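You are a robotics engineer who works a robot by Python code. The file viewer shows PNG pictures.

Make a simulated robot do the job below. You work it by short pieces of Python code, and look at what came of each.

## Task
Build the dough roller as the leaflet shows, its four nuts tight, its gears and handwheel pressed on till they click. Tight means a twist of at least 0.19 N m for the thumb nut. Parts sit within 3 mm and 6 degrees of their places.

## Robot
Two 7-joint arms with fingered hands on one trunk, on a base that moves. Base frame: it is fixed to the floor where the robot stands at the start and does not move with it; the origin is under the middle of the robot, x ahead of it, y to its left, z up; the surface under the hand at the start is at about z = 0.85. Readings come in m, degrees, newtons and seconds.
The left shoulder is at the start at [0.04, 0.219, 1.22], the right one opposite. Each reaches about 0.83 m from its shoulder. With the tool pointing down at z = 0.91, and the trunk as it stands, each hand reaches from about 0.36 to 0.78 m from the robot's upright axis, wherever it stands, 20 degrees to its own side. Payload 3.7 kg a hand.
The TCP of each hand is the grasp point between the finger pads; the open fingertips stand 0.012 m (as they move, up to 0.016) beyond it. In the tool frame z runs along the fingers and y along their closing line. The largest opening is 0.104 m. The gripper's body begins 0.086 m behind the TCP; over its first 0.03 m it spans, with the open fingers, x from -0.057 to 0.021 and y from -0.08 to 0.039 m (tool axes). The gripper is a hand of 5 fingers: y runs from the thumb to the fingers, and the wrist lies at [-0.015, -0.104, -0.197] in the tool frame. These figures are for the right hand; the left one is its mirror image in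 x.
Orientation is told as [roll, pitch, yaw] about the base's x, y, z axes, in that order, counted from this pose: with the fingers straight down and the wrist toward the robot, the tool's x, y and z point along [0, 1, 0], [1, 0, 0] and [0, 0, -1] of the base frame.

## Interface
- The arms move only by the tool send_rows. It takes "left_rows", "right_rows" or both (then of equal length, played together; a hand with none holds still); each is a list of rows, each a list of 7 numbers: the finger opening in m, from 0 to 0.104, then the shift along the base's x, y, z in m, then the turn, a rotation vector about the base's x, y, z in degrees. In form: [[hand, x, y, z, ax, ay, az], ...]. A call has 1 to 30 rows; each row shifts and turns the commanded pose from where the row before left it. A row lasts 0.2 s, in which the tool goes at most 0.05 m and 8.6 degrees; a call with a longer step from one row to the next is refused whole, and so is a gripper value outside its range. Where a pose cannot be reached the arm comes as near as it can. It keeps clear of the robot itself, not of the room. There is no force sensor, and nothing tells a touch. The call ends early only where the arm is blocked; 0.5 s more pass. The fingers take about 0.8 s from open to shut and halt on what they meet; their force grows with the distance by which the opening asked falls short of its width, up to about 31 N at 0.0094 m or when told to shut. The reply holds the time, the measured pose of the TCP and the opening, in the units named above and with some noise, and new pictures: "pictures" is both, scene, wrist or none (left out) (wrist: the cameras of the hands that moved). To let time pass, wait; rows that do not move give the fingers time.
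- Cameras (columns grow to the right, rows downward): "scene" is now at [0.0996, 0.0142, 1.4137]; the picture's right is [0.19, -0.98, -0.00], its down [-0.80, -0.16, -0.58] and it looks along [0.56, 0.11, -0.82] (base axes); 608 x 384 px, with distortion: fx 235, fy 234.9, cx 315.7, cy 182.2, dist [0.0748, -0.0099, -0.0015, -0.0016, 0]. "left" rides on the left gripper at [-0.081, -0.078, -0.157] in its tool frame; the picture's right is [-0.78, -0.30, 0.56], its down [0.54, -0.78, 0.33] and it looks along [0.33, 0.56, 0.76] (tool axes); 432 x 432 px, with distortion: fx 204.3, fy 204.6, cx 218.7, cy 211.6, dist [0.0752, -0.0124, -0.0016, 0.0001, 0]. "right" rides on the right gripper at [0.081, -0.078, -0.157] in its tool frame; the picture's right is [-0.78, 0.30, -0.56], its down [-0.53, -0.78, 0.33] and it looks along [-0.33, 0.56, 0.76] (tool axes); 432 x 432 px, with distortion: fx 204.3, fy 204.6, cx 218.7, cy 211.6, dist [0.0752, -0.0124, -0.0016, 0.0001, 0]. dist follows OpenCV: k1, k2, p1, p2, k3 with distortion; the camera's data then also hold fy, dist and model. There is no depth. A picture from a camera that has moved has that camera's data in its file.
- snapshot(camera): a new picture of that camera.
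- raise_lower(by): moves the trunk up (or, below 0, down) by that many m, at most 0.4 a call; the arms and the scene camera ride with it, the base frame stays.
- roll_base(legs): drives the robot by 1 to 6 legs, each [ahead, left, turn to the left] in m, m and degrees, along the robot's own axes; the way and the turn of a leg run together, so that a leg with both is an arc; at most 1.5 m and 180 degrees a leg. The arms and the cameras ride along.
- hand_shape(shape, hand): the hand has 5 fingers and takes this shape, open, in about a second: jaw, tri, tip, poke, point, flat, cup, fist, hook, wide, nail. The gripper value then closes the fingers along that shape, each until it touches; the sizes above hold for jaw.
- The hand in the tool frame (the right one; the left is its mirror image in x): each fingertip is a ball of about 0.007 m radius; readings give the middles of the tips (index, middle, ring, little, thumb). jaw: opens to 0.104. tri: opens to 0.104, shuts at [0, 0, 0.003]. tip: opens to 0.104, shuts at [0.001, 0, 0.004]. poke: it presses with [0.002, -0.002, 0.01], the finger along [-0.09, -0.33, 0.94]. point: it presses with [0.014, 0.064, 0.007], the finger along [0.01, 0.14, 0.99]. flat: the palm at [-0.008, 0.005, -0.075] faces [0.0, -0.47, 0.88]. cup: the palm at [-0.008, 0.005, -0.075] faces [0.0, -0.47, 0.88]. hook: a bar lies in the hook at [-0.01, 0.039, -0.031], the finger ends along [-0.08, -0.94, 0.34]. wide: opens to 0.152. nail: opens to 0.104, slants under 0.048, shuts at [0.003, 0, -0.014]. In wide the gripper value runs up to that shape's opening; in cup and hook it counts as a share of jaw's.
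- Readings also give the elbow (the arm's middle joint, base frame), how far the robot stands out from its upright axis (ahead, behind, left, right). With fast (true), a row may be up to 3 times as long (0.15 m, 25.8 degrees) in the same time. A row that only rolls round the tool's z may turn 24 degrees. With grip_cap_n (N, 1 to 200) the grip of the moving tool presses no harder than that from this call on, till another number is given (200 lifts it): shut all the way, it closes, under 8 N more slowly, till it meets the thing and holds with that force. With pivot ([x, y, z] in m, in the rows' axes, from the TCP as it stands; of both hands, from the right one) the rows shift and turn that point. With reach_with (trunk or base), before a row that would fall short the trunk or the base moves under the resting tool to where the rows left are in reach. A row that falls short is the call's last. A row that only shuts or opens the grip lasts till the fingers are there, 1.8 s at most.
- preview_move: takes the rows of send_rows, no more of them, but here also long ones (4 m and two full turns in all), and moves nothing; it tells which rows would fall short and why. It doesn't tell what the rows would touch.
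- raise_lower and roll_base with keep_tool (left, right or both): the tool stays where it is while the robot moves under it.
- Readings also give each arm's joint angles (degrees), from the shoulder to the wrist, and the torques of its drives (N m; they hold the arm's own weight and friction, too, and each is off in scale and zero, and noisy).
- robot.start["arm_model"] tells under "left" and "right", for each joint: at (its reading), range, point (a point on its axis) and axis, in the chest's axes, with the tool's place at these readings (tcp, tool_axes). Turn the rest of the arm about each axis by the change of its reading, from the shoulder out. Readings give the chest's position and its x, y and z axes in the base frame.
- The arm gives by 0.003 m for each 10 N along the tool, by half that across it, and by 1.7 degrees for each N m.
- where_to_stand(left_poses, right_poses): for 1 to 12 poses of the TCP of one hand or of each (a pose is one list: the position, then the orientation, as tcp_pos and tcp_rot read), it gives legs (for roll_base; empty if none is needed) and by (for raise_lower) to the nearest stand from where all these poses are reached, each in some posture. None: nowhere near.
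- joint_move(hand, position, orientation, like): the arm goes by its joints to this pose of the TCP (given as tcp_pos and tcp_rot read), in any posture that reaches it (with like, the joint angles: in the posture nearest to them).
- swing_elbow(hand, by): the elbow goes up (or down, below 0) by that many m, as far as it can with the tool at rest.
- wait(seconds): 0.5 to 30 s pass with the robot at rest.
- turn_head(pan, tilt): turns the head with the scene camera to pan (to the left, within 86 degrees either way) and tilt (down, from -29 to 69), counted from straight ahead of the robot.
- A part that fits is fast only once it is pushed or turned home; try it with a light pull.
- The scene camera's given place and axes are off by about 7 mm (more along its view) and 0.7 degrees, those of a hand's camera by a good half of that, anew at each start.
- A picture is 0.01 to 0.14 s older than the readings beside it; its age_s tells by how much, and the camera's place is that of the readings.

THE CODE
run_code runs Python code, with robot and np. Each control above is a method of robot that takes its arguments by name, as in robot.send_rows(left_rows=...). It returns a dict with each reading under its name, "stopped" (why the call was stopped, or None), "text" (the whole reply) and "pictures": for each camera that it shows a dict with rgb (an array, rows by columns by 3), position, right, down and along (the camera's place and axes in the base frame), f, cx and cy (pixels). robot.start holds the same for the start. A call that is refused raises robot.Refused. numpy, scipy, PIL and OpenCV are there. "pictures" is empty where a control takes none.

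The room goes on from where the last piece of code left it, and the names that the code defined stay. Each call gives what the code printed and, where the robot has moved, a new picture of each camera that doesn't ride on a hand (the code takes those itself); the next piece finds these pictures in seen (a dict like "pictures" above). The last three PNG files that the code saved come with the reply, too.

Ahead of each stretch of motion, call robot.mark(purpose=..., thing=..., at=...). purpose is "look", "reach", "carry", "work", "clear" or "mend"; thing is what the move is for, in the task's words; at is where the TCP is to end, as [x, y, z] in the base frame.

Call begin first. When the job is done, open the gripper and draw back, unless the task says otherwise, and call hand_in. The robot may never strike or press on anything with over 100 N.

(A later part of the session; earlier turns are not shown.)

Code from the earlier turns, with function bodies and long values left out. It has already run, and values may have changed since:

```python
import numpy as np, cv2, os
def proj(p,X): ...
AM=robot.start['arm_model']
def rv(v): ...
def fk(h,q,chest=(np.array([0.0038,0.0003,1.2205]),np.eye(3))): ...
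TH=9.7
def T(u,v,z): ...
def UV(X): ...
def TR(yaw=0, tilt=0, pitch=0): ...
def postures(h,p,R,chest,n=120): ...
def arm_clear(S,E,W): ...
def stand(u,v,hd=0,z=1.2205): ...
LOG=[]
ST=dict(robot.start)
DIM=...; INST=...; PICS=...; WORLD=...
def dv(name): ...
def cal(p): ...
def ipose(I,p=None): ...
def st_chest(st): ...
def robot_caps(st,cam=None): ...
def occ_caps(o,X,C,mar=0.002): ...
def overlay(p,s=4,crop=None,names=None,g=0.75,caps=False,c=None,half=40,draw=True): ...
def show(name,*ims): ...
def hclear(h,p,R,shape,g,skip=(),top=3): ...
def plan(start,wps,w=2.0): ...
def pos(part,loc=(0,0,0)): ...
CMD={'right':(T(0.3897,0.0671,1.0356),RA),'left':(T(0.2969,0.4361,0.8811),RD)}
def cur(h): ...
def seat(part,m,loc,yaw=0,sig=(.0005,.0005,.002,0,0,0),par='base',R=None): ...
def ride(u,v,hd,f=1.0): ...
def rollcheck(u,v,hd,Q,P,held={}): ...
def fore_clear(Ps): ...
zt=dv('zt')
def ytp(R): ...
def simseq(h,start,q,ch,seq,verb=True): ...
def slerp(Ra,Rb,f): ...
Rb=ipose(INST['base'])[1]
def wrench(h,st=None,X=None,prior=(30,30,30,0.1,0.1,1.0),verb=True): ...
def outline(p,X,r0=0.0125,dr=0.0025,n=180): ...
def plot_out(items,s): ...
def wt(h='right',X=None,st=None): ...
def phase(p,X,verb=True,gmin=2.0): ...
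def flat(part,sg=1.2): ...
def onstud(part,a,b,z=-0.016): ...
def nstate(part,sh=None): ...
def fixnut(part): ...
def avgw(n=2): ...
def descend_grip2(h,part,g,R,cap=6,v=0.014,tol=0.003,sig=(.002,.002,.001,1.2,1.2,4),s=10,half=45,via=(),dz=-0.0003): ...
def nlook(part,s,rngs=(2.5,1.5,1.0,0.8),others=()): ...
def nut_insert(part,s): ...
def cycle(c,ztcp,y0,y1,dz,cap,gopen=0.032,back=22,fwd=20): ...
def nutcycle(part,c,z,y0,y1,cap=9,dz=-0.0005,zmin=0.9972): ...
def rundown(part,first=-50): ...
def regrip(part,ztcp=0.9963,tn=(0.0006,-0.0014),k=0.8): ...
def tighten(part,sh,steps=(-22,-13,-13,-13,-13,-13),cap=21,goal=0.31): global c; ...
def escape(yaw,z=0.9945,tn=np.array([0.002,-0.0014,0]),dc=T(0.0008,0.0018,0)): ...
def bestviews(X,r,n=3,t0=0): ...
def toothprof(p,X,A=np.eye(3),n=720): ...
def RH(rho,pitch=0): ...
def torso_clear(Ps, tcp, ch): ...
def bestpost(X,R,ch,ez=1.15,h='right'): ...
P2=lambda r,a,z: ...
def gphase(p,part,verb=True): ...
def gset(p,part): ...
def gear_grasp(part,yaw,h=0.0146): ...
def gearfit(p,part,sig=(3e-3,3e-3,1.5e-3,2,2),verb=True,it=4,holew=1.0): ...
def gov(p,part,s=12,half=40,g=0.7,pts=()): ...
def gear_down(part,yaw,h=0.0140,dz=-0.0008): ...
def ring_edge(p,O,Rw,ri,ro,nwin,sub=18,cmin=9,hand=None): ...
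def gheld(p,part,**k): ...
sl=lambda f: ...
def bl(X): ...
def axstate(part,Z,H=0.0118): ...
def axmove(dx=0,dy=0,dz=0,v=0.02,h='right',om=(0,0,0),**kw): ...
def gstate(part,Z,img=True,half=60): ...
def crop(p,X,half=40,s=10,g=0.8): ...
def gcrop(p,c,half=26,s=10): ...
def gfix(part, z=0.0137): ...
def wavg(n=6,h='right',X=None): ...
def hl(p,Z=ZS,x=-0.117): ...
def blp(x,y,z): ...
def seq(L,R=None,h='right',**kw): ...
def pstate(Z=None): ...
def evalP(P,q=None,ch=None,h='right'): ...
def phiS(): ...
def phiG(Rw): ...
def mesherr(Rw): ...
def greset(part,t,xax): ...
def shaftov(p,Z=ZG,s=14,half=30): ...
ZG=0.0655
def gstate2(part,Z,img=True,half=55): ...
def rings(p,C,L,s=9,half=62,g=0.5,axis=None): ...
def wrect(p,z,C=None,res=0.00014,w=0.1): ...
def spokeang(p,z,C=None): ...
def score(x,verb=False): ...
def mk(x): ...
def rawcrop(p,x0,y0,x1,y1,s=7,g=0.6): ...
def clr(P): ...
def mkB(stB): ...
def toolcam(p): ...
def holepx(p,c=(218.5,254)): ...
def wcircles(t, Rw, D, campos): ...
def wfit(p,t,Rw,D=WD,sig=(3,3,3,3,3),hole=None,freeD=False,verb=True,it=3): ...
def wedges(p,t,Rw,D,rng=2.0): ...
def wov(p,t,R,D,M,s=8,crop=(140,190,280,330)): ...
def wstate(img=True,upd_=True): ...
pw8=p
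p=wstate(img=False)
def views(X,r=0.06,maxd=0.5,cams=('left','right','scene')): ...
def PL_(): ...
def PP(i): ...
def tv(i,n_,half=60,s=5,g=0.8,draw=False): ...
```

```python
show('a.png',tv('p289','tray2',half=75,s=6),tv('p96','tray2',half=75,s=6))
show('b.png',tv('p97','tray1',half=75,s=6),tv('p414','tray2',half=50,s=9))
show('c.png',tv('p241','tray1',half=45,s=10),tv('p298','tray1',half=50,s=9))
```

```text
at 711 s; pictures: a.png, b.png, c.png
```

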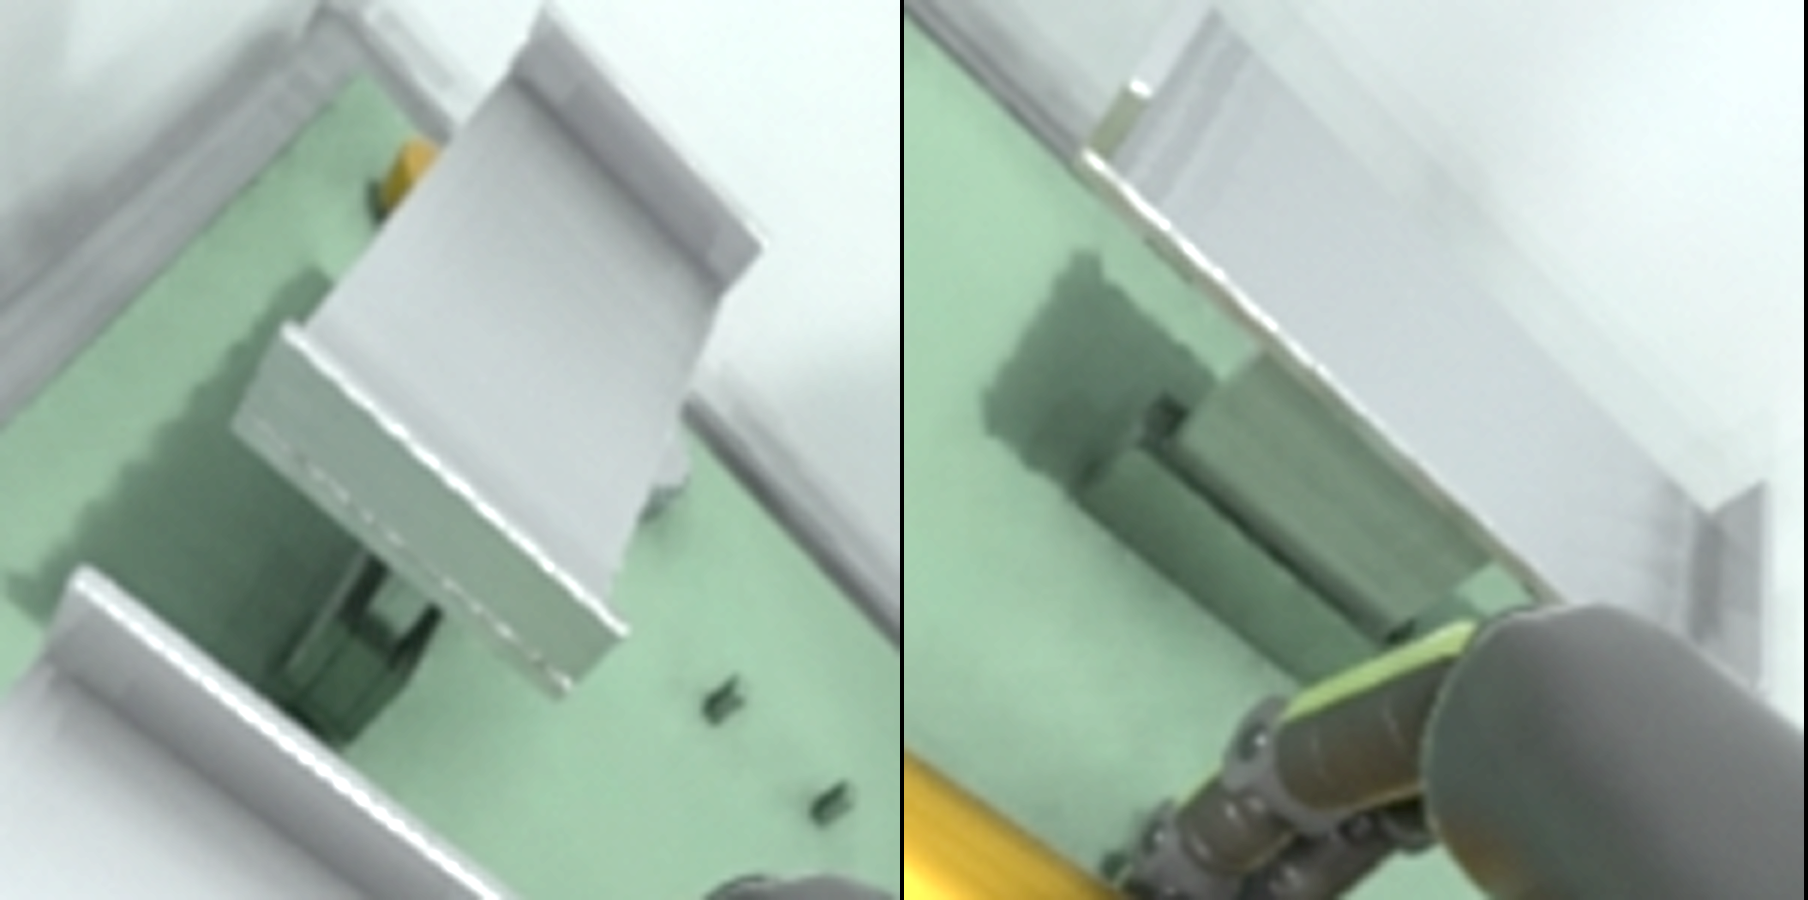

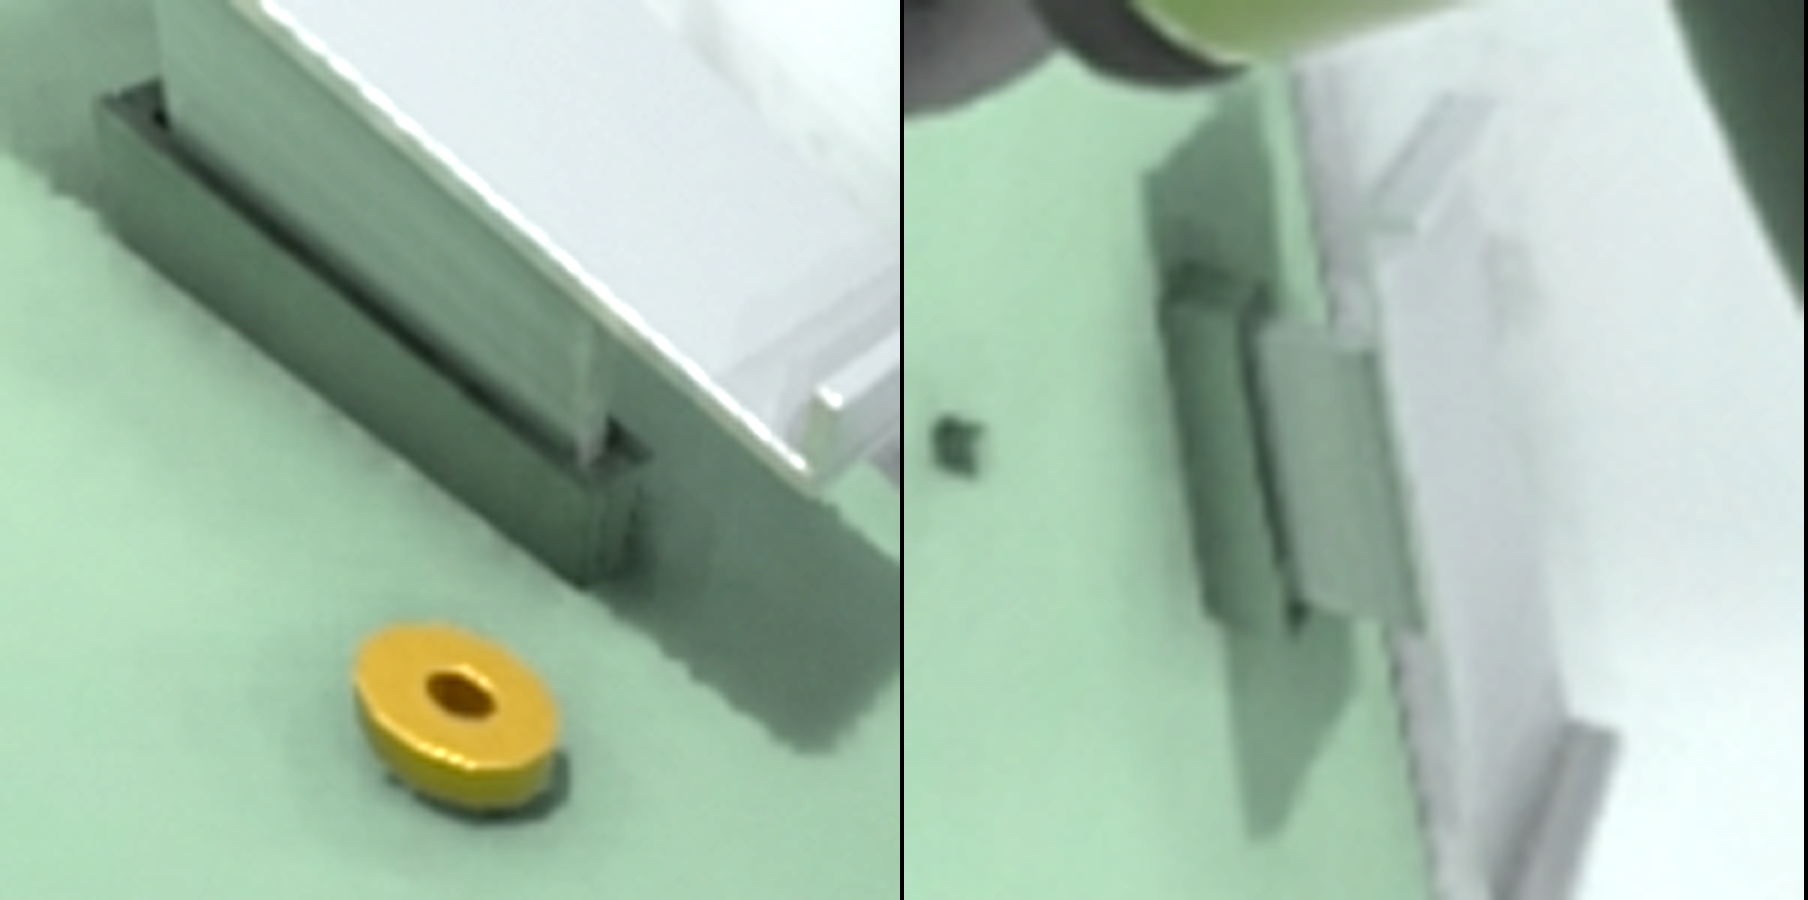

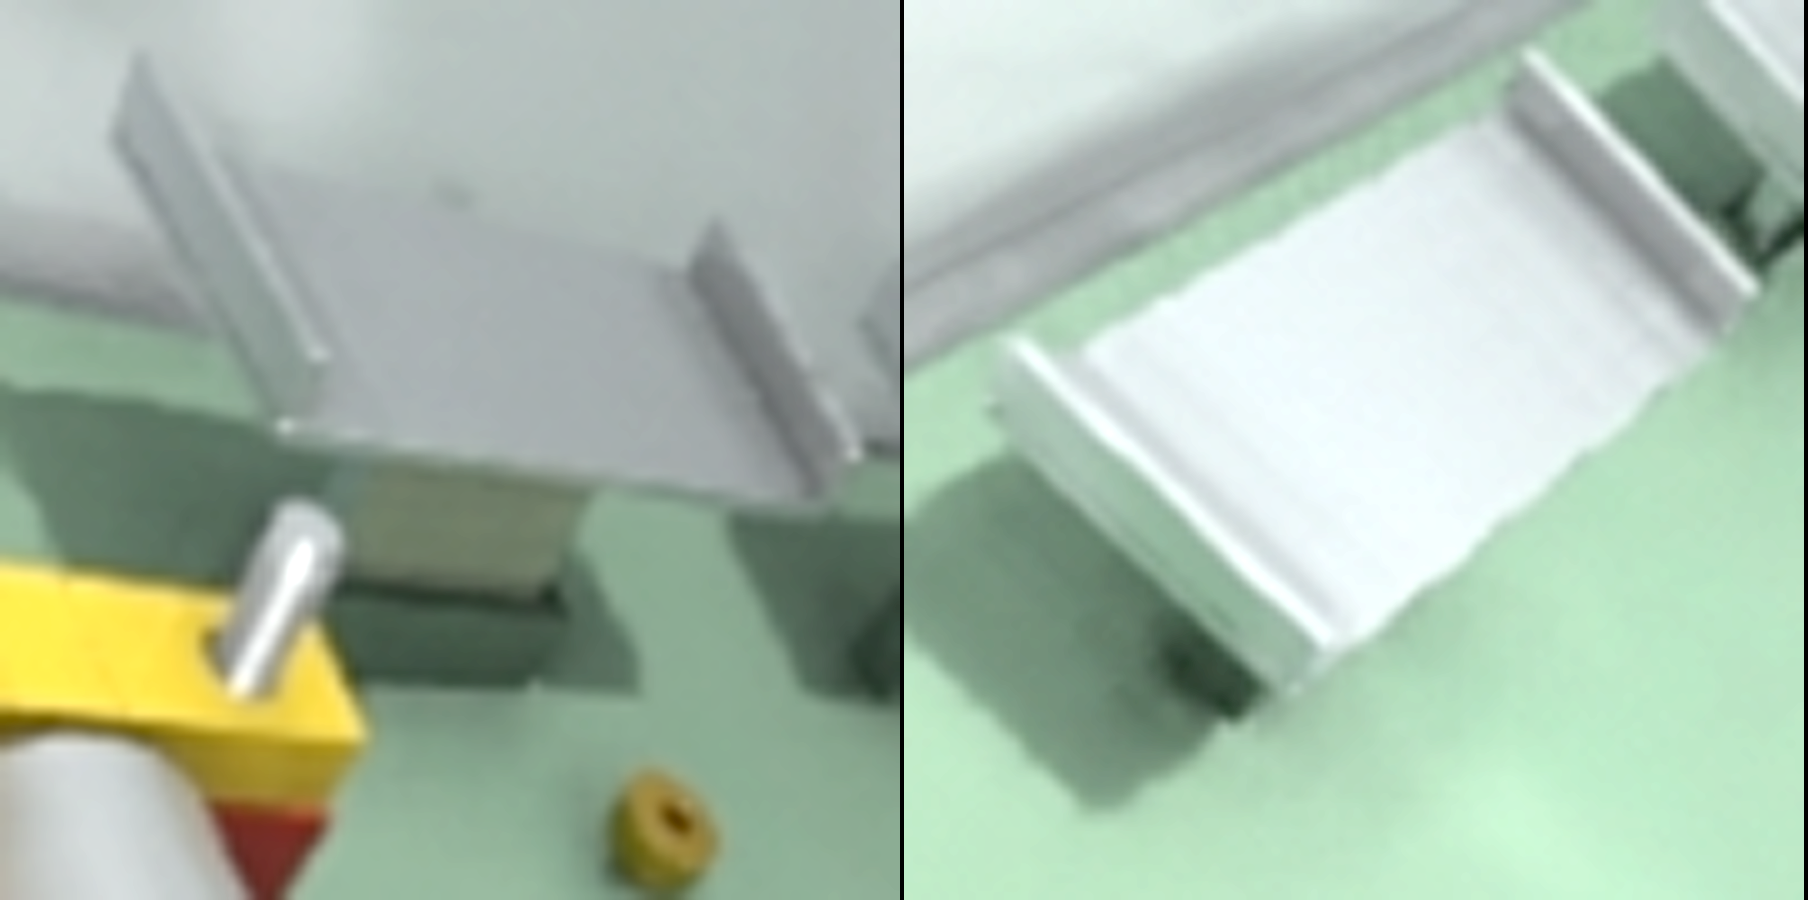

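```python
def boxedges(lo,hi):
    c=np.array([[x,y,z] for x in(lo[0],hi[0]) for y in(lo[1],hi[1]) for z in(lo[2],hi[2])],float)
    return [(c[i],c[j]) for i in range(8) for j in range(i+1,8) if bin(i^j).count('1')==1]
TP=dict(L=143.9,W=60.6,T=4.0,lh=11.7,lt=3.7,bl=60,bt=8,by=0,bh=65)
def traywire(P):
    L,W=P['L']/2,P['W']/2
    return [(boxedges((-L,-W,-P['T']),(L,W,0)),(255,0,0)),(boxedges((-L,-W,0),(-L+P['lt'],W,P['lh']))+boxedges((L-P['lt'],-W,0),(L,W,P['lh'])),(255,0,255)),(boxedges((-P['bl']/2,P['by']-P['bt']/2,-P['bh']),(P['bl']/2,P['by']+P['bt']/2,-P['T'])),(0,0,255))]
def wire(p,items,X,half=60,s=7,g=0.8,grid=False):
    q=cal(p); c=proj(q,X[None])[0]; H,W=p['rgb'].shape[:2]; x0=int(np.clip(c[0]-half,0,W-2*half)); y0=int(np.clip(c[1]-half,0,H-2*half))
    im=overlay(p,s,crop=(x0,y0,x0+2*half,y0+2*half),draw=False,g=g).copy()
    for t,R,E,col in items:
        for a,b in E:
            n=max(3,int(np.linalg.norm(b-a)/1.5)); pts=t+(a+(b-a)*np.linspace(0,1,n)[:,None])*1e-3@R.T
            for uv in proj(q,pts): cv2.circle(im,(int((uv[0]-x0+.5)*s),int((uv[1]-y0+.5)*s)),1,col,-1)
    WIRE[p['id']]=(x0,y0,s); return im
WIRE={}
def trayitems(t,R,P=TP): return [(t,R,E,col) for E,col in traywire(P)]
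t2,R2=ipose(INST['tray2']); t1,R1=ipose(INST['tray1'])
show('a.png',wire(PP('p289'),trayitems(t2,R2),t2-[0,0,0.025],half=62),wire(PP('p96'),trayitems(t2,R2),t2-[0,0,0.025],half=70))
show('b.png',wire(PP('p97'),trayitems(t1,R1),t1-[0,0,0.025],half=80,s=6),wire(PP('p12'),trayitems(t1,R1),t1-[0,0,0.025],half=50,s=9))
```

```text
at 711 s; pictures: a.png, b.png
```

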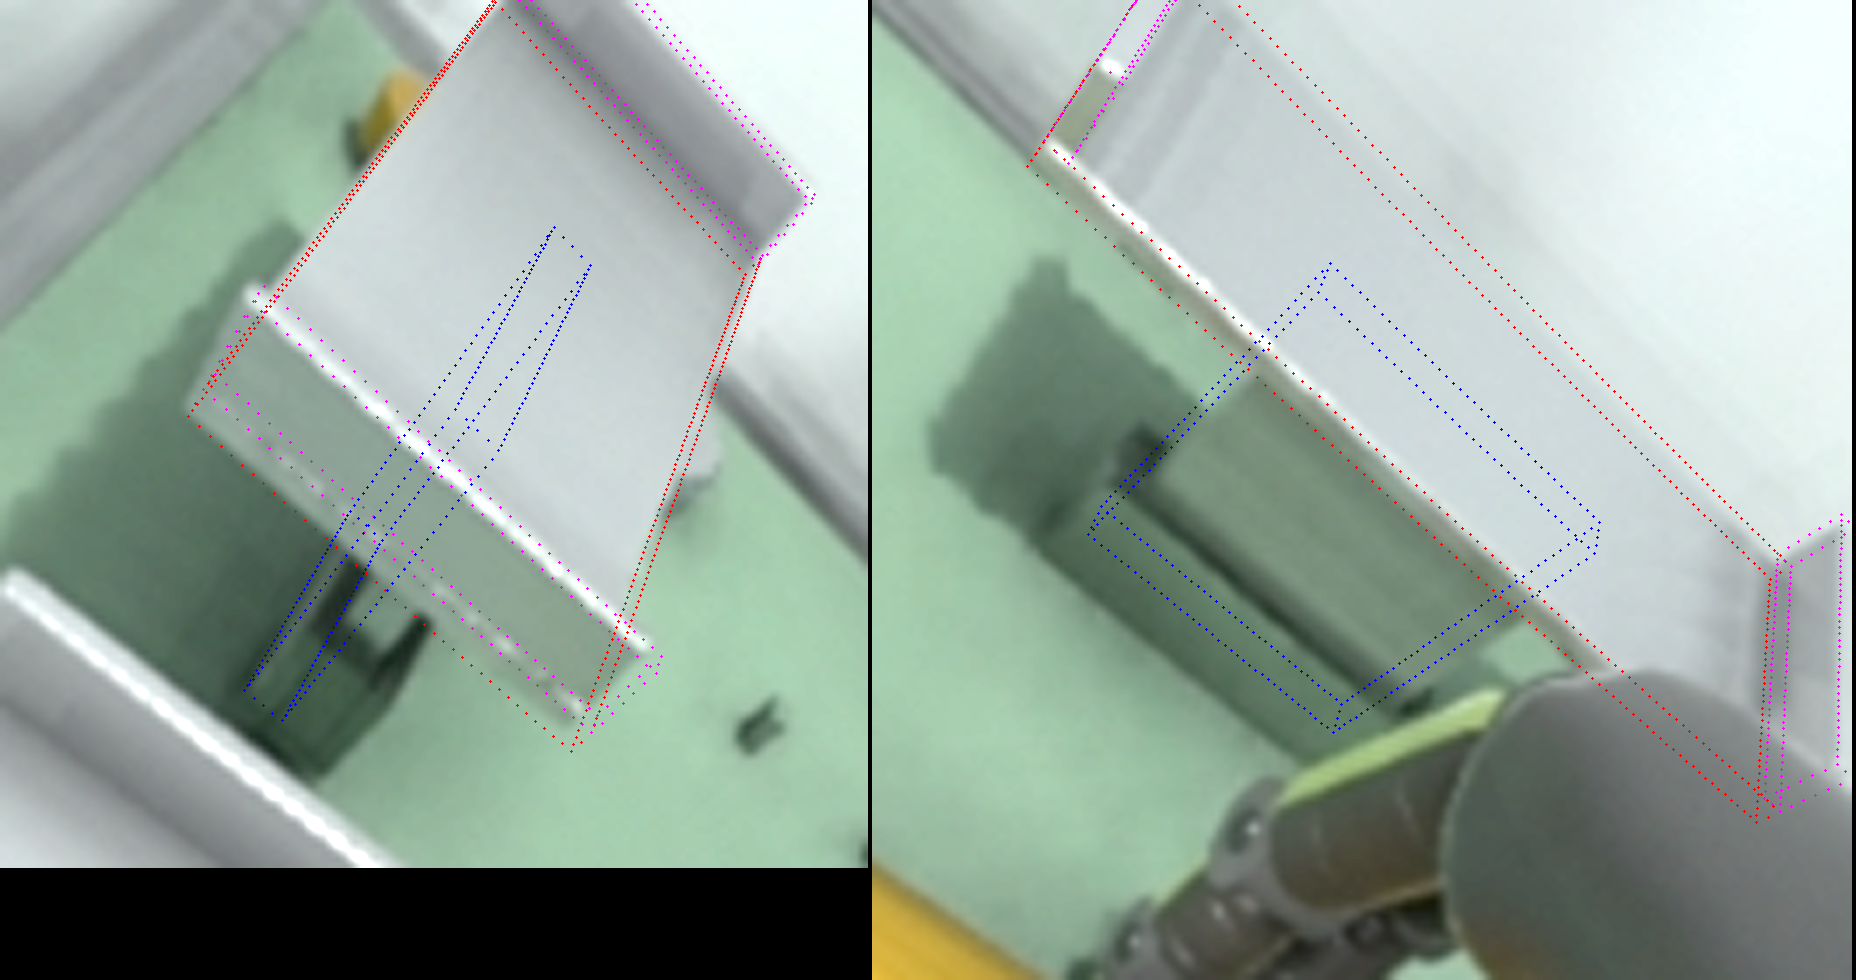

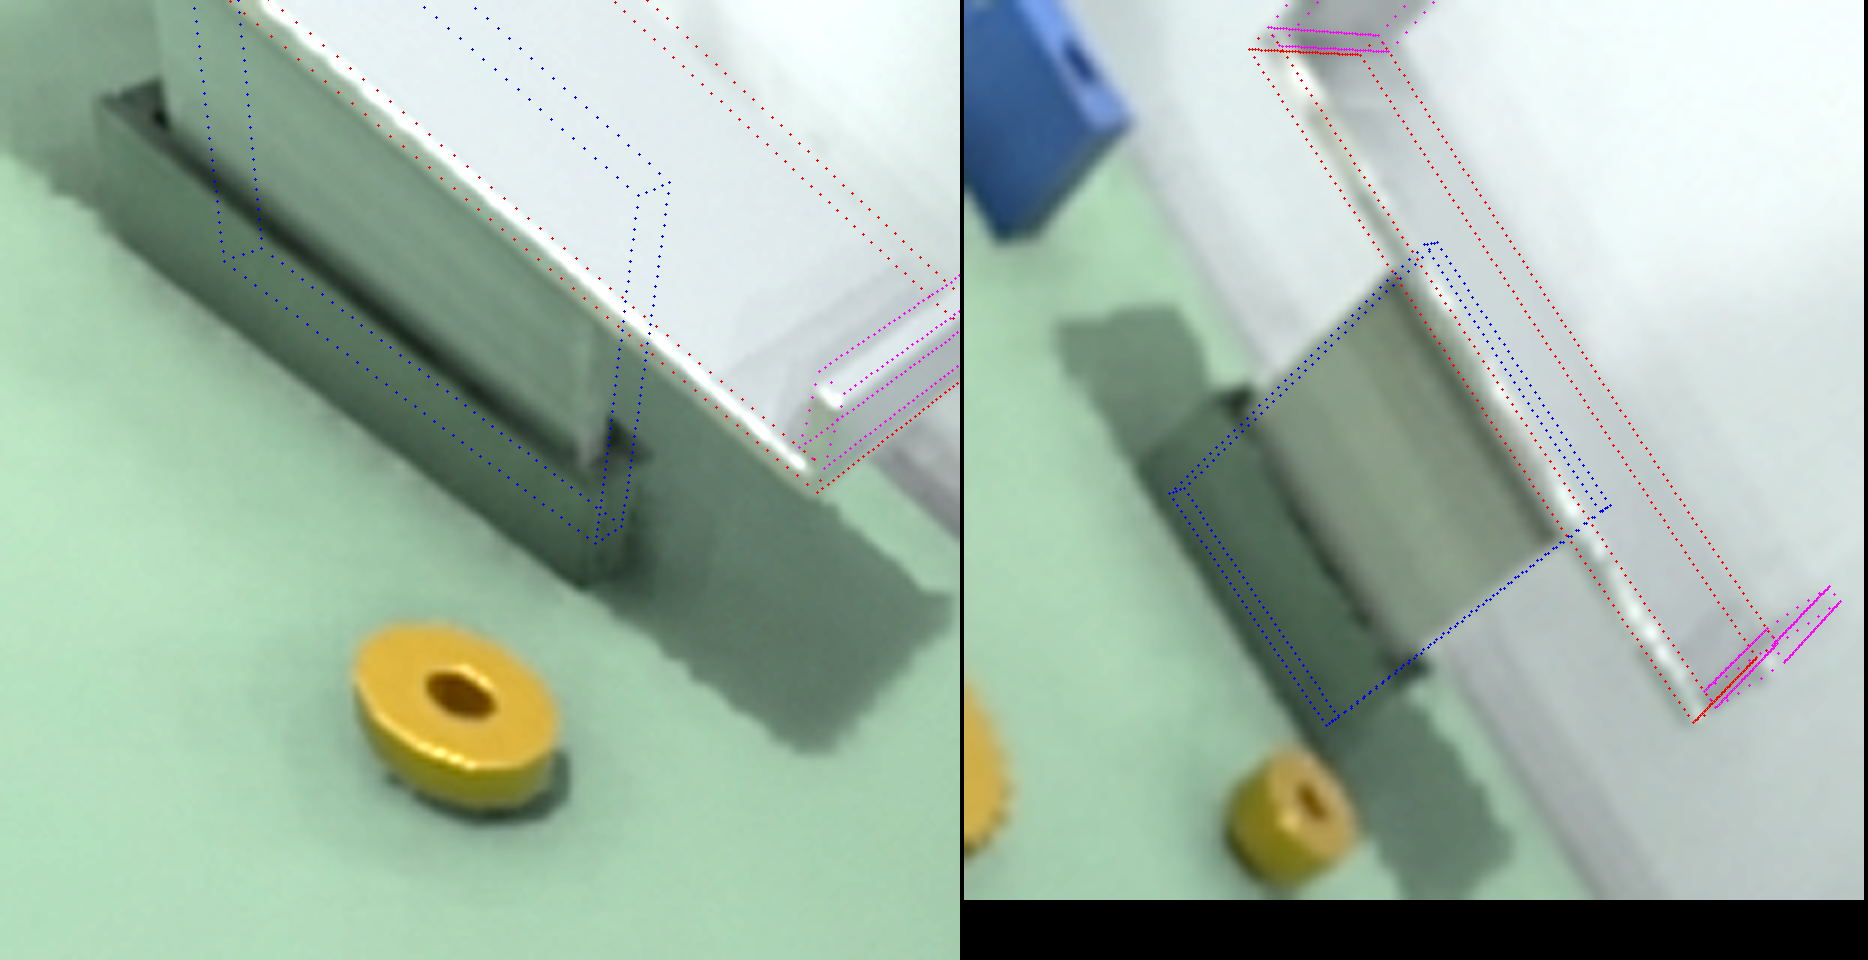

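```python
TP.update(by=7.0,bt=8.0,bl=61)
def holder(t,R,by,L=70,W=17,H=20):
    c=t+R@np.array([0,by,-55])*1e-3; c[2]=zt; yaw=np.degrees(np.arctan2(R[1,0],R[0,0])); return (c,rv([0,0,yaw]),boxedges((-L/2,-W/2,0),(L/2,W/2,H)),(255,255,0))
it2=trayitems(t2,R2)[2:]+[holder(t2,R2,TP['by'])]; it1=trayitems(t1,R1)[2:]+[holder(t1,R1,TP['by'])]
show('a.png',wire(PP('p289'),it2,t2+R2@np.array([0.03,0.007,-0.045]),half=24,s=18),wire(PP('p96'),it2,t2+R2@np.array([0,0.007,-0.04]),half=42,s=11))
show('b.png',wire(PP('p97'),it1,t1+R1@np.array([-0.02,0.007,-0.04]),half=40,s=11),wire(PP('p147'),it2,t2+R2@np.array([0,0.007,-0.035]),half=40,s=11))
```

```text
at 711 s; pictures: a.png, b.png
```

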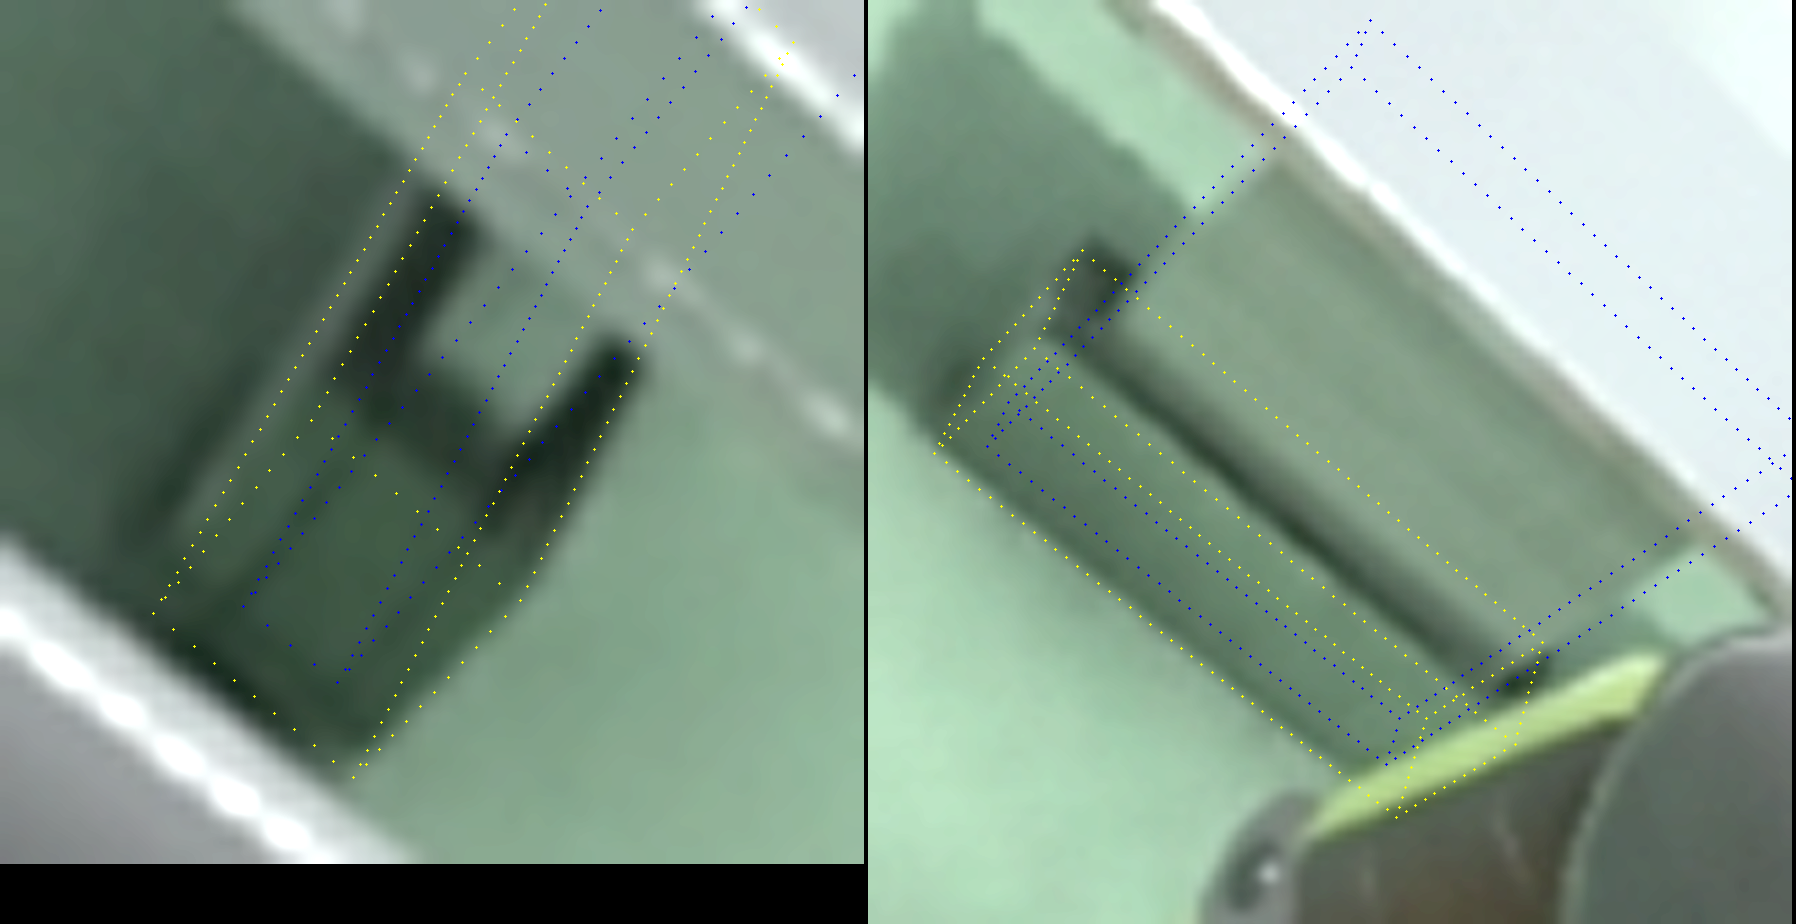

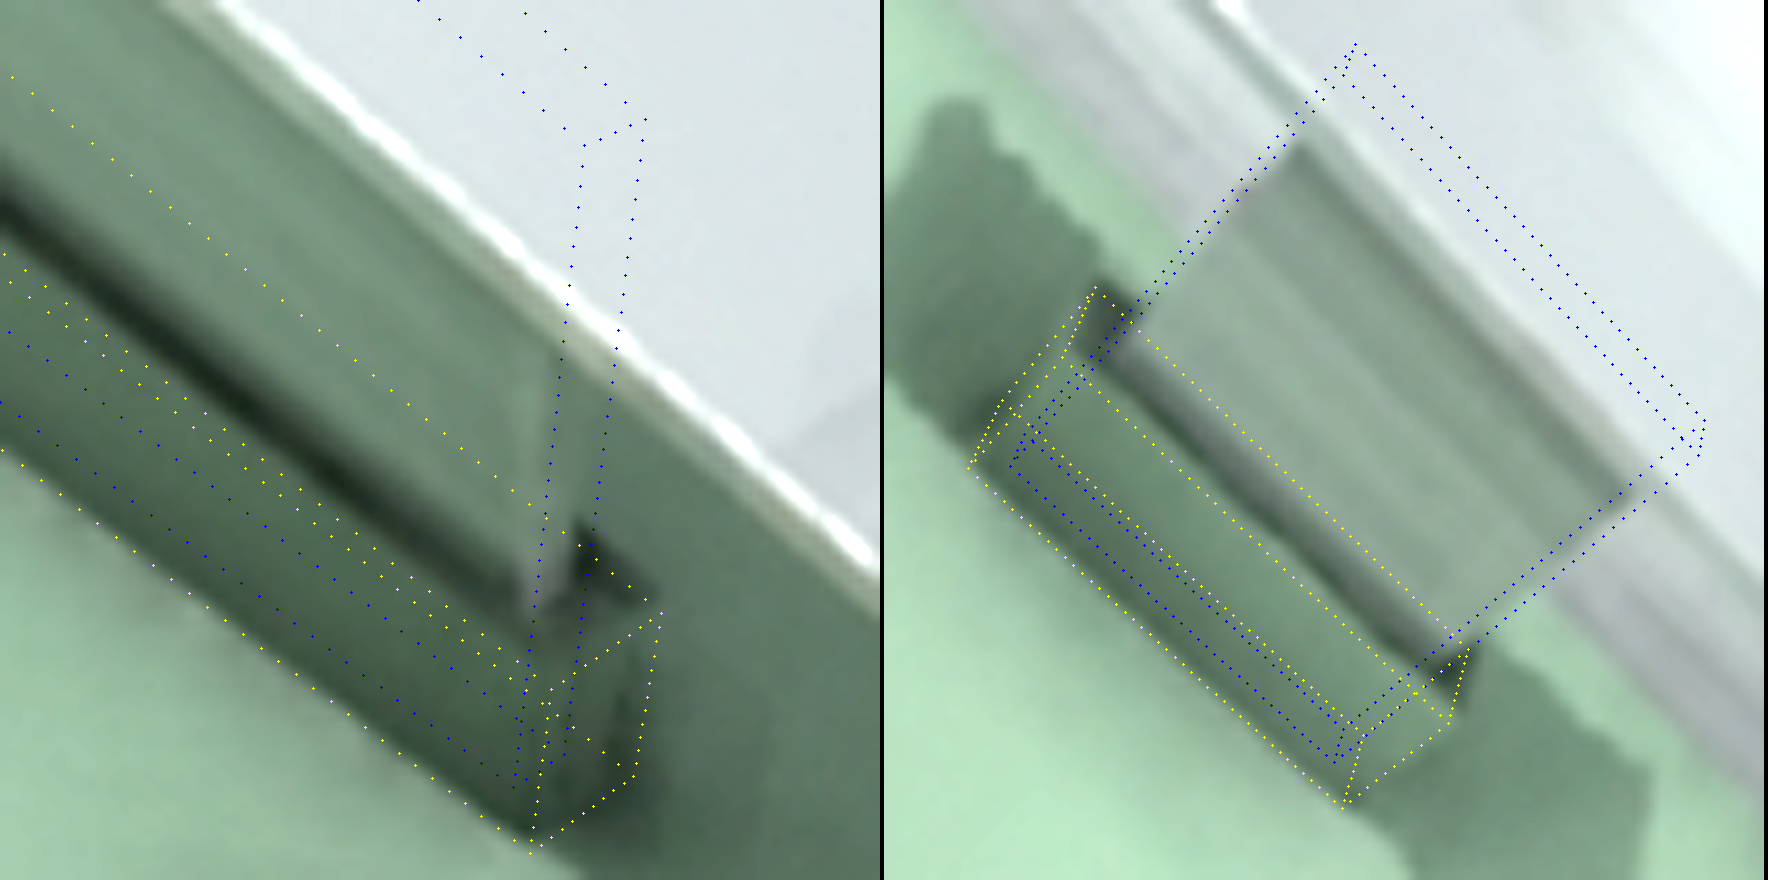

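```python
def traytcp(t,R,side,h='right',xo=0.003,zo=-0.009):
    # t,R: tray pose (local +y = roller-side edge). little finger toward the outer edge
    z=-R[:,2]; x=R[:,1]*(1 if h=='right' else -1); B=np.c_[x,np.cross(z,x),z]
    return t+R[:,1]*xo+R[:,2]*zo,B
def trayseat(side): # side -1 right socket, +1 left socket
    R=Rb@rv([0,0,0 if side<0 else 180]); return blp(0,side*59,77.8),R
def feas(h,X,B,ch):
    o=postures(h,X,B,ch,n=72)
    if o is None: return []
    Q,E,S,W=o; out=[]
    for q in Q:
        p_,R_,Ps,_=fk(h,q,ch); c=np.r_[arm_clear(Ps[1],Ps[3][None],Ps[5])[0],fore_clear(Ps)]; mar=np.minimum(q-AM[h]['rg'][:,0],AM[h]['rg'][:,1]-q).min()
        el=(Ps[3]-ch[0])@ch[1]
        if el[1]*(-1 if h=='right' else 1)>0.15 and q[0]>-30: out.append((c.min(),mar,q,Ps[3]))
    return out
def summ(o):
    if not o: return 'none'
    ok=[x for x in o if x[0]>0.02 and x[1]>5]
    if not ok: return 'bad %.0f'%(max(x[0] for x in o)*1e3)
    b=max(ok,key=lambda x:min(x[0]*1e3,60)+min(x[1],30)); return 'n%d clr %.0f mar %.0f q %s E %s'%(len(ok),b[0]*1e3,b[1],b[2].round(0).astype(int).tolist(),(UV(b[3])*1e3).round(0).astype(int).tolist())
poses={'pick1':traytcp(t1,R1,0),'pick2':traytcp(t2,R2,0),'putR':traytcp(*trayseat(-1),0),'putL':traytcp(*trayseat(1),0)}
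for k,(X,B) in poses.items(): print(k,(UV(X)*1e3).round(0),np.round(ytp(B)))
for s_ in ((0.012,0.065,21.5),(0.04,0.06,10),(-0.04,0.08,21.5),(0.04,0.0,30)):
    ch=stand(*s_); print(s_)
    for k,(X,B) in poses.items(): print('   ',k,summ(feas('right',X,B,ch)))
```

```text
pick1 [ 698. -107.  913.] [90.  3. -2.]
pick2 [ 696. -306.  914.] [90.  1.  0.]
putR [479.  34. 926.] [-4.  0.  0.]
putL [486. 146. 926.] [176.  -0.  -0.]
(0.012, 0.065, 21.5)
    pick1 n102 clr 22 mar 19 q [76, 39, -80, 21, -59, 82, 89] E [432, -202, 1162]
    pick2 none
    putR n30 clr 77 mar 16 q [102, 43, -127, 128, -136, 79, -58] E [428, -227, 1261]
    putL n31 clr 77 mar 29 q [93, 16, -118, 60, -40, 86, 58] E [444, -78, 1227]
(0.04, 0.06, 10)
    pick1 none
    pick2 none
    putR n35 clr 77 mar 21 q [103, 26, -126, 123, -132, 76, -56] E [423, -219, 1277]
    putL n30 clr 77 mar 23 q [89, 0, -113, 50, -43, 91, 57] E [426, -73, 1209]
(-0.04, 0.08, 21.5)
    pick1 none
    pick2 none
    putR n38 clr 77 mar 24 q [97, 50, -119, 120, -136, 76, -71] E [365, -244, 1238]
    putL n27 clr 77 mar 21 q [91, 11, -125, 41, -34, 94, 46] E [387, -33, 1218]
(0.04, 0.0, 30)
    pick1 n81 clr 22 mar 36 q [51, 56, -42, 60, -82, 79, 113] E [447, -312, 1114]
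    pick2 n76 clr 28 mar 30 q [66, 70, -78, 35, -49, 85, 78] E [433, -362, 1173]
    putR n22 clr 77 mar 13 q [106, 36, -131, 131, -130, 84, -42] E [496, -188, 1282]
    putL n33 clr 77 mar 32 q [92, 21, -115, 68, -42, 80, 67] E [495, -104, 1224]
at 711 s; pictures: none, as the robot has not moved
```

```python
def best(o):
    ok=[x for x in o if x[0]>0.02 and x[1]>5 and x[2][5]<0]
    if not ok: return None
    b=max(ok,key=lambda x:min(x[0]*1e3,40)+min(x[1],30)); return len(ok),int(b[1]),int(b[2][3])
for u_ in (0.012,):
  for v_ in (0.02,-0.02,-0.06,-0.1):
    for hd in (20,30,40):
        ch=stand(u_,v_,hd); print((u_,v_,hd),[best(feas('right',X,B,ch)) for k,(X,B) in poses.items()])
print([ (round(L['t']),np.round(UV(np.r_[L['robot x, y, heading'][:2],0])[:2],3).tolist(),round(L['robot x, y, heading'][2]-TH,1)) for i,L in enumerate(LOG) if i==0 or np.abs(np.array(L['robot x, y, heading'])-LOG[i-1]['robot x, y, heading']).max()>0.5 or np.abs(np.array(L['robot x, y, heading'][:2])-LOG[i-1]['robot x, y, heading'][:2]).max()>0.02])
print(ST['stands out'],robot.start['stands out'])
```

```text
(0.012, 0.02, 20) [(53, 18, 20), None, (16, 22, 121), (15, 23, 45)]
(0.012, 0.02, 30) [(54, 31, 45), None, (12, 14, 129), (15, 28, 63)]
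(0.012, 0.02, 40) [(39, 31, 57), None, (9, 6, 137), (15, 32, 77)]
(0.012, -0.02, 20) [(53, 20, 22), None, (16, 27, 116), (15, 17, 28)]
(0.012, -0.02, 30) [(54, 31, 46), (52, 7, 9), (12, 19, 124), (15, 26, 53)]
(0.012, -0.02, 40) [(40, 31, 59), (39, 29, 31), (10, 11, 132), (16, 31, 69)]
(0.012, -0.06, 20) [(53, 17, 19), None, (19, 30, 109), None]
(0.012, -0.06, 30) [(53, 31, 46), (53, 29, 31), (14, 26, 117), (16, 23, 39)]
(0.012, -0.06, 40) [(44, 30, 59), (37, 30, 43), (11, 17, 126), (17, 28, 59)]
(0.012, -0.1, 20) [None, None, (20, 31, 102), None]
(0.012, -0.1, 30) [(54, 31, 45), (44, 31, 40), (15, 29, 110), None]
(0.012, -0.1, 40) [(47, 30, 59), (31, 28, 50), (11, 24, 119), (17, 26, 46)]
[(1, [-0.001, 0.002], -9.9), (4, [-0.148, 0.065], -0.2), (60, [0.012, 0.099], 21.5), (107, [-0.116, 0.1], 21.9), (419, [0.017, 0.068], 21.8), (608, [-0.151, 0.097], 21.4), (686, [-0.032, 0.087], 21.4), (698, [-0.175, 0.102], 21.8)]
[0.583, 0.297, 0.44, 0.513] [0.602, 0.3, 0.456, 0.496]
at 711 s; pictures: none, as the robot has not moved
```

```python
q0=np.array(ST['right_joint angles']); CH=st_chest(ST); RWc=CMD['right'][1]
tW,RWw=ipose(INST[WORLD['wheel']]); zax=-Rb[:,0]; xax=RWw[:,0]-zax*(RWw[:,0]@zax); xax/=np.linalg.norm(xax)
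seat('wheel','wheel',(-0.1215,0,ZG),R=Rb.T@np.c_[xax,np.cross(zax,xax),zax],sig=(0.002,0.0005,0.0005,0,0,0))
NS=(0.005,-0.05,33)
F,Rr=ride(*NS); dX=F(np.zeros(3)); chN=(F(CH[0]),Rr@CH[1])
Xpost=T(0.655,-0.107,1.02); Rpost=TR(90); Xpre=Rr.T@(Xpost-dX); Rpre=Rr.T@Rpost; print((UV(Xpre)*1e3).round(0),ytp(Rpre))
pre=[(blp(-147,4,66),RWc,0.030),(blp(-155,3.5,66),RWc,0.030),(blp(-166,3,66.5),RWc,0.030)]
wps=[dict(p=blp(-178,-8,69),R=RWc,g=0.030,v=0.015),dict(p=blp(-172,-85,85),R=slerp(Rpre,RWc,0.9),g=0.06,v=0.035),dict(p=T(0.385,-0.075,0.975),R=slerp(Rpre,RWc,0.55),g=0.09,v=0.04),dict(p=Xpre,R=Rpre,g=0.104,v=0.04)]
P=pre+plan(pre[-1],wps); Q,mar,c,e,an=evalP(P); print(len(P),mar.round(0),(c*1e3).round(0),e,an,Q[-1].round(0))
for p_,R_,g_ in P: print((UV(p_)*1e3).round(0),round(g_,3),hclear('right',p_,R_,'tri',g_,top=2))
ch=rollcheck(*NS,dict(left=np.array(ST['left_joint angles']),right=Q[-1]),dict(left=cur('left'),right=P[-1]))
up_=np.array([0,0,1.])
sq=[('pick1',poses['pick1'][0],(90,0,0)),('up',T(0.68,-0.107,1.0),(90,0,0)),('mid',T(0.52,-0.04,1.04),(30,0,0)),('aboveR',poses['putR'][0]+0.09*up_,(-3.7,0,0)),('putR',poses['putR'][0],(-3.7,0,0)),('aboveR',poses['putR'][0]+0.11*up_,(-3.7,0,0)),('pre2',T(0.66,-0.3,1.02),(90,0,0)),('pick2',poses['pick2'][0],(90,0,0)),('up',T(0.67,-0.29,1.0),(90,0,0)),('mid',T(0.56,-0.06,1.09),(130,0,0)),('aboveL',poses['putL'][0]+0.16*up_,(176.3,0,0)),('putL',poses['putL'][0],(176.3,0,0))]
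_=simseq('right',(Xpost,np.array([90.,0,0])),Q[-1],chN,sq)
```

```text
[ 452.  -80. 1020.] [78.8  0.  -0. ]
20 [ 82.  61.  42.   5.  45.  37. 115.] [226.  82. 297. 123. 195.] 2.124584210605608e-08 4.792684042759451e-06 [ 88.  68. -88.  75. 119. -67. -57.]
[336. 103. 923.] 0.03 [(2.4, 'wheel', 'thb2'), (9.7, 'gold', 'thb2')]
[328. 103. 923.] 0.03 [(7.1, 'wheel', 'thb2'), (14.1, 'gold', 'thb2')]
[317. 104. 923.] 0.03 [(16.8, 'wheel', 'thb2'), (22.8, 'gold', 'thb2')]
[314. 101. 924.] 0.03 [(19.4, 'wheel', 'mid2'), (25.1, 'gold', 'mid2')]
[308.  90. 926.] 0.032 [(21.3, 'wheel', 'mid2'), (25.4, 'gold', 'mid2')]
[305.  64. 932.] 0.041 [(22.9, 'wheel', 'mid2'), (26.4, 'gold', 'mid2')]
[307.  32. 939.] 0.054 [(27.8, 'wheel', 'mid2'), (36.5, 'gold', 'mid2')]
[316.   6. 946.] 0.063 [(20.5, 'wheel', 'mid2'), (48.0, 'gearG', 'mid2')]
[333. -15. 953.] 0.07 [(25.0, 'wheel', 'mid2'), (42.5, 'red1', 'mid2')]
[351. -36. 961.] 0.077 [(38.0, 'wheel', 'mid2'), (45.2, 'red1', 'mid2')]
[368. -56. 968.] 0.084 [(52.1, 'red1', 'mid1'), (52.2, 'cap2', 'mid1')]
[384. -71. 975.] 0.089 [(58.2, 'cap2', 'mid1'), (60.1, 'red1', 'mid1')]
[395. -76. 982.] 0.092 [(62.5, 'nutA', 'mid1'), (63.3, 'cap2', 'mid1')]
[405. -76. 988.] 0.094 [(64.8, 'nutA', 'mid1'), (67.0, 'cap2', 'mid1')]
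[414. -77. 995.] 0.096 [(68.1, 'nutA', 'ix1'), (70.4, 'cap2', 'ix2')]
[ 423.  -78. 1001.] 0.098 [(73.9, 'nutA', 'ix1'), (74.2, 'cap2', 'ix2')]
[ 433.  -79. 1007.] 0.1 [(79.2, 'cap2', 'ix2'), (80.9, 'nutA', 'ix2')]
[ 442.  -79. 1014.] 0.102 [(85.9, 'cap2', 'ix2'), (87.1, 'nutA', 'ix2')]
[ 449.  -80. 1018.] 0.104 [(92.1, 'cap2', 'ix2'), (92.4, 'nutA', 'ix2')]
[ 452.  -80. 1020.] 0.104 [(94.3, 'nutA', 'ix2'), (94.4, 'cap2', 'ix2')]
l [ 284.  346. 1194.] [247. 768. 562. 300.] [(66.7, 'leaflet', 'mid2')] r [ 452.  -80. 1020.] [485. 145. 297. 302.] [(94.3, 'nutA', 'ix2')]
l [ 308.  331. 1194.] [241. 733. 539. 317.] [(71.8, 'leaflet', 'mid2')] r [ 492.  -89. 1020.] [492. 126. 253. 300.] [(92.1, 'nutB', 'mid2')]
l [ 332.  316. 1194.] [236. 699. 516. 332.] [(78.4, 'leaflet', 'mid2')] r [ 532.  -96. 1020.] [498. 109. 208. 300.] [(81.9, 'nutB', 'mid2')]
l [ 357.  303. 1194.] [232. 666. 491. 347.] [(85.8, 'leaflet', 'mid2')] r [ 573. -101. 1020.] [501.  93. 163. 300.] [(82.4, 'nutB', 'ix2')]
l [ 382.  290. 1194.] [227. 635. 466. 361.] [(93.4, 'leaflet', 'mid2')] r [ 614. -105. 1020.] [505.  80. 118. 300.] [(88.5, 'tray1', 'mid2')]
l [ 408.  279. 1194.] [223. 604. 441. 373.] [(101.0, 'leaflet', 'mid2')] r [ 655. -107. 1020.] [506.  69.  73. 300.] [(75.0, 'wallB', 'palm3')]
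pick1    E [ 454. -331. 1177.] q [ 75.  57. -88.  53. 127. -62. -74.] clr [451.  90.  30. 209. 268.] j5 37 
up       E [ 443. -362. 1213.] q [ 86.  64. -89.  66. 122. -67. -63.] clr [473.  90.  39. 252. 281.] j5 40 
mid      E [ 421. -398. 1238.] q [ 98.  71. -96. 129.  59. -73.  66.] clr [426.  30. 102. 302. 244.] j4 15 
aboveR   E [ 477. -248. 1236.] q [  93.   42.  -96.  124.   57. -103.  116.] clr [302.  98. 249. 307. 164.] j6 12 
putR     E [ 476. -240. 1191.] q [  84.   41. -104.  121.   44.  -96.  121.] clr [256. 207. 248. 221.  77.] j6 15 
aboveR   E [ 477. -249. 1246.] q [  96.   42.  -94.  124.   60. -104.  115.] clr [284. 203. 248. 276. 130.] j6 11 
pre2     E [ 384. -443. 1227.] q [ 96.  82. -99.  61. 129. -81. -82.] clr [372. -28.  68. 303. 204.] j4 14 
pick2    E [ 430. -383. 1192.] q [  78.   68. -103.   35.  145.  -77. -102.] clr [512.  31.  33. 210. 425.] j5 19 
up       E [ 395. -431. 1227.] q [  95.   79. -103.   58.  132.  -78.  -85.] clr [512.  21.  45. 253. 442.] j5 26 
mid      E [ 447. -351. 1262.] q [104.  61. -99.  81. 132. -86. -77.] clr [472.  23.  66. 307. 295.] j6 29 
aboveL   E [ 456. -106. 1267.] q [  98.   16.  -96.   50.  134. -104. -105.] clr [227. 151. 110. 310. 228.] j6 11 
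putL     E [ 454.  -97. 1186.] q [  84.   14. -100.   47.  128.  -92. -114.] clr [144. 236. 152. 221.  75.] j6 16
at 711 s; pictures: none, as the robot has not moved
```

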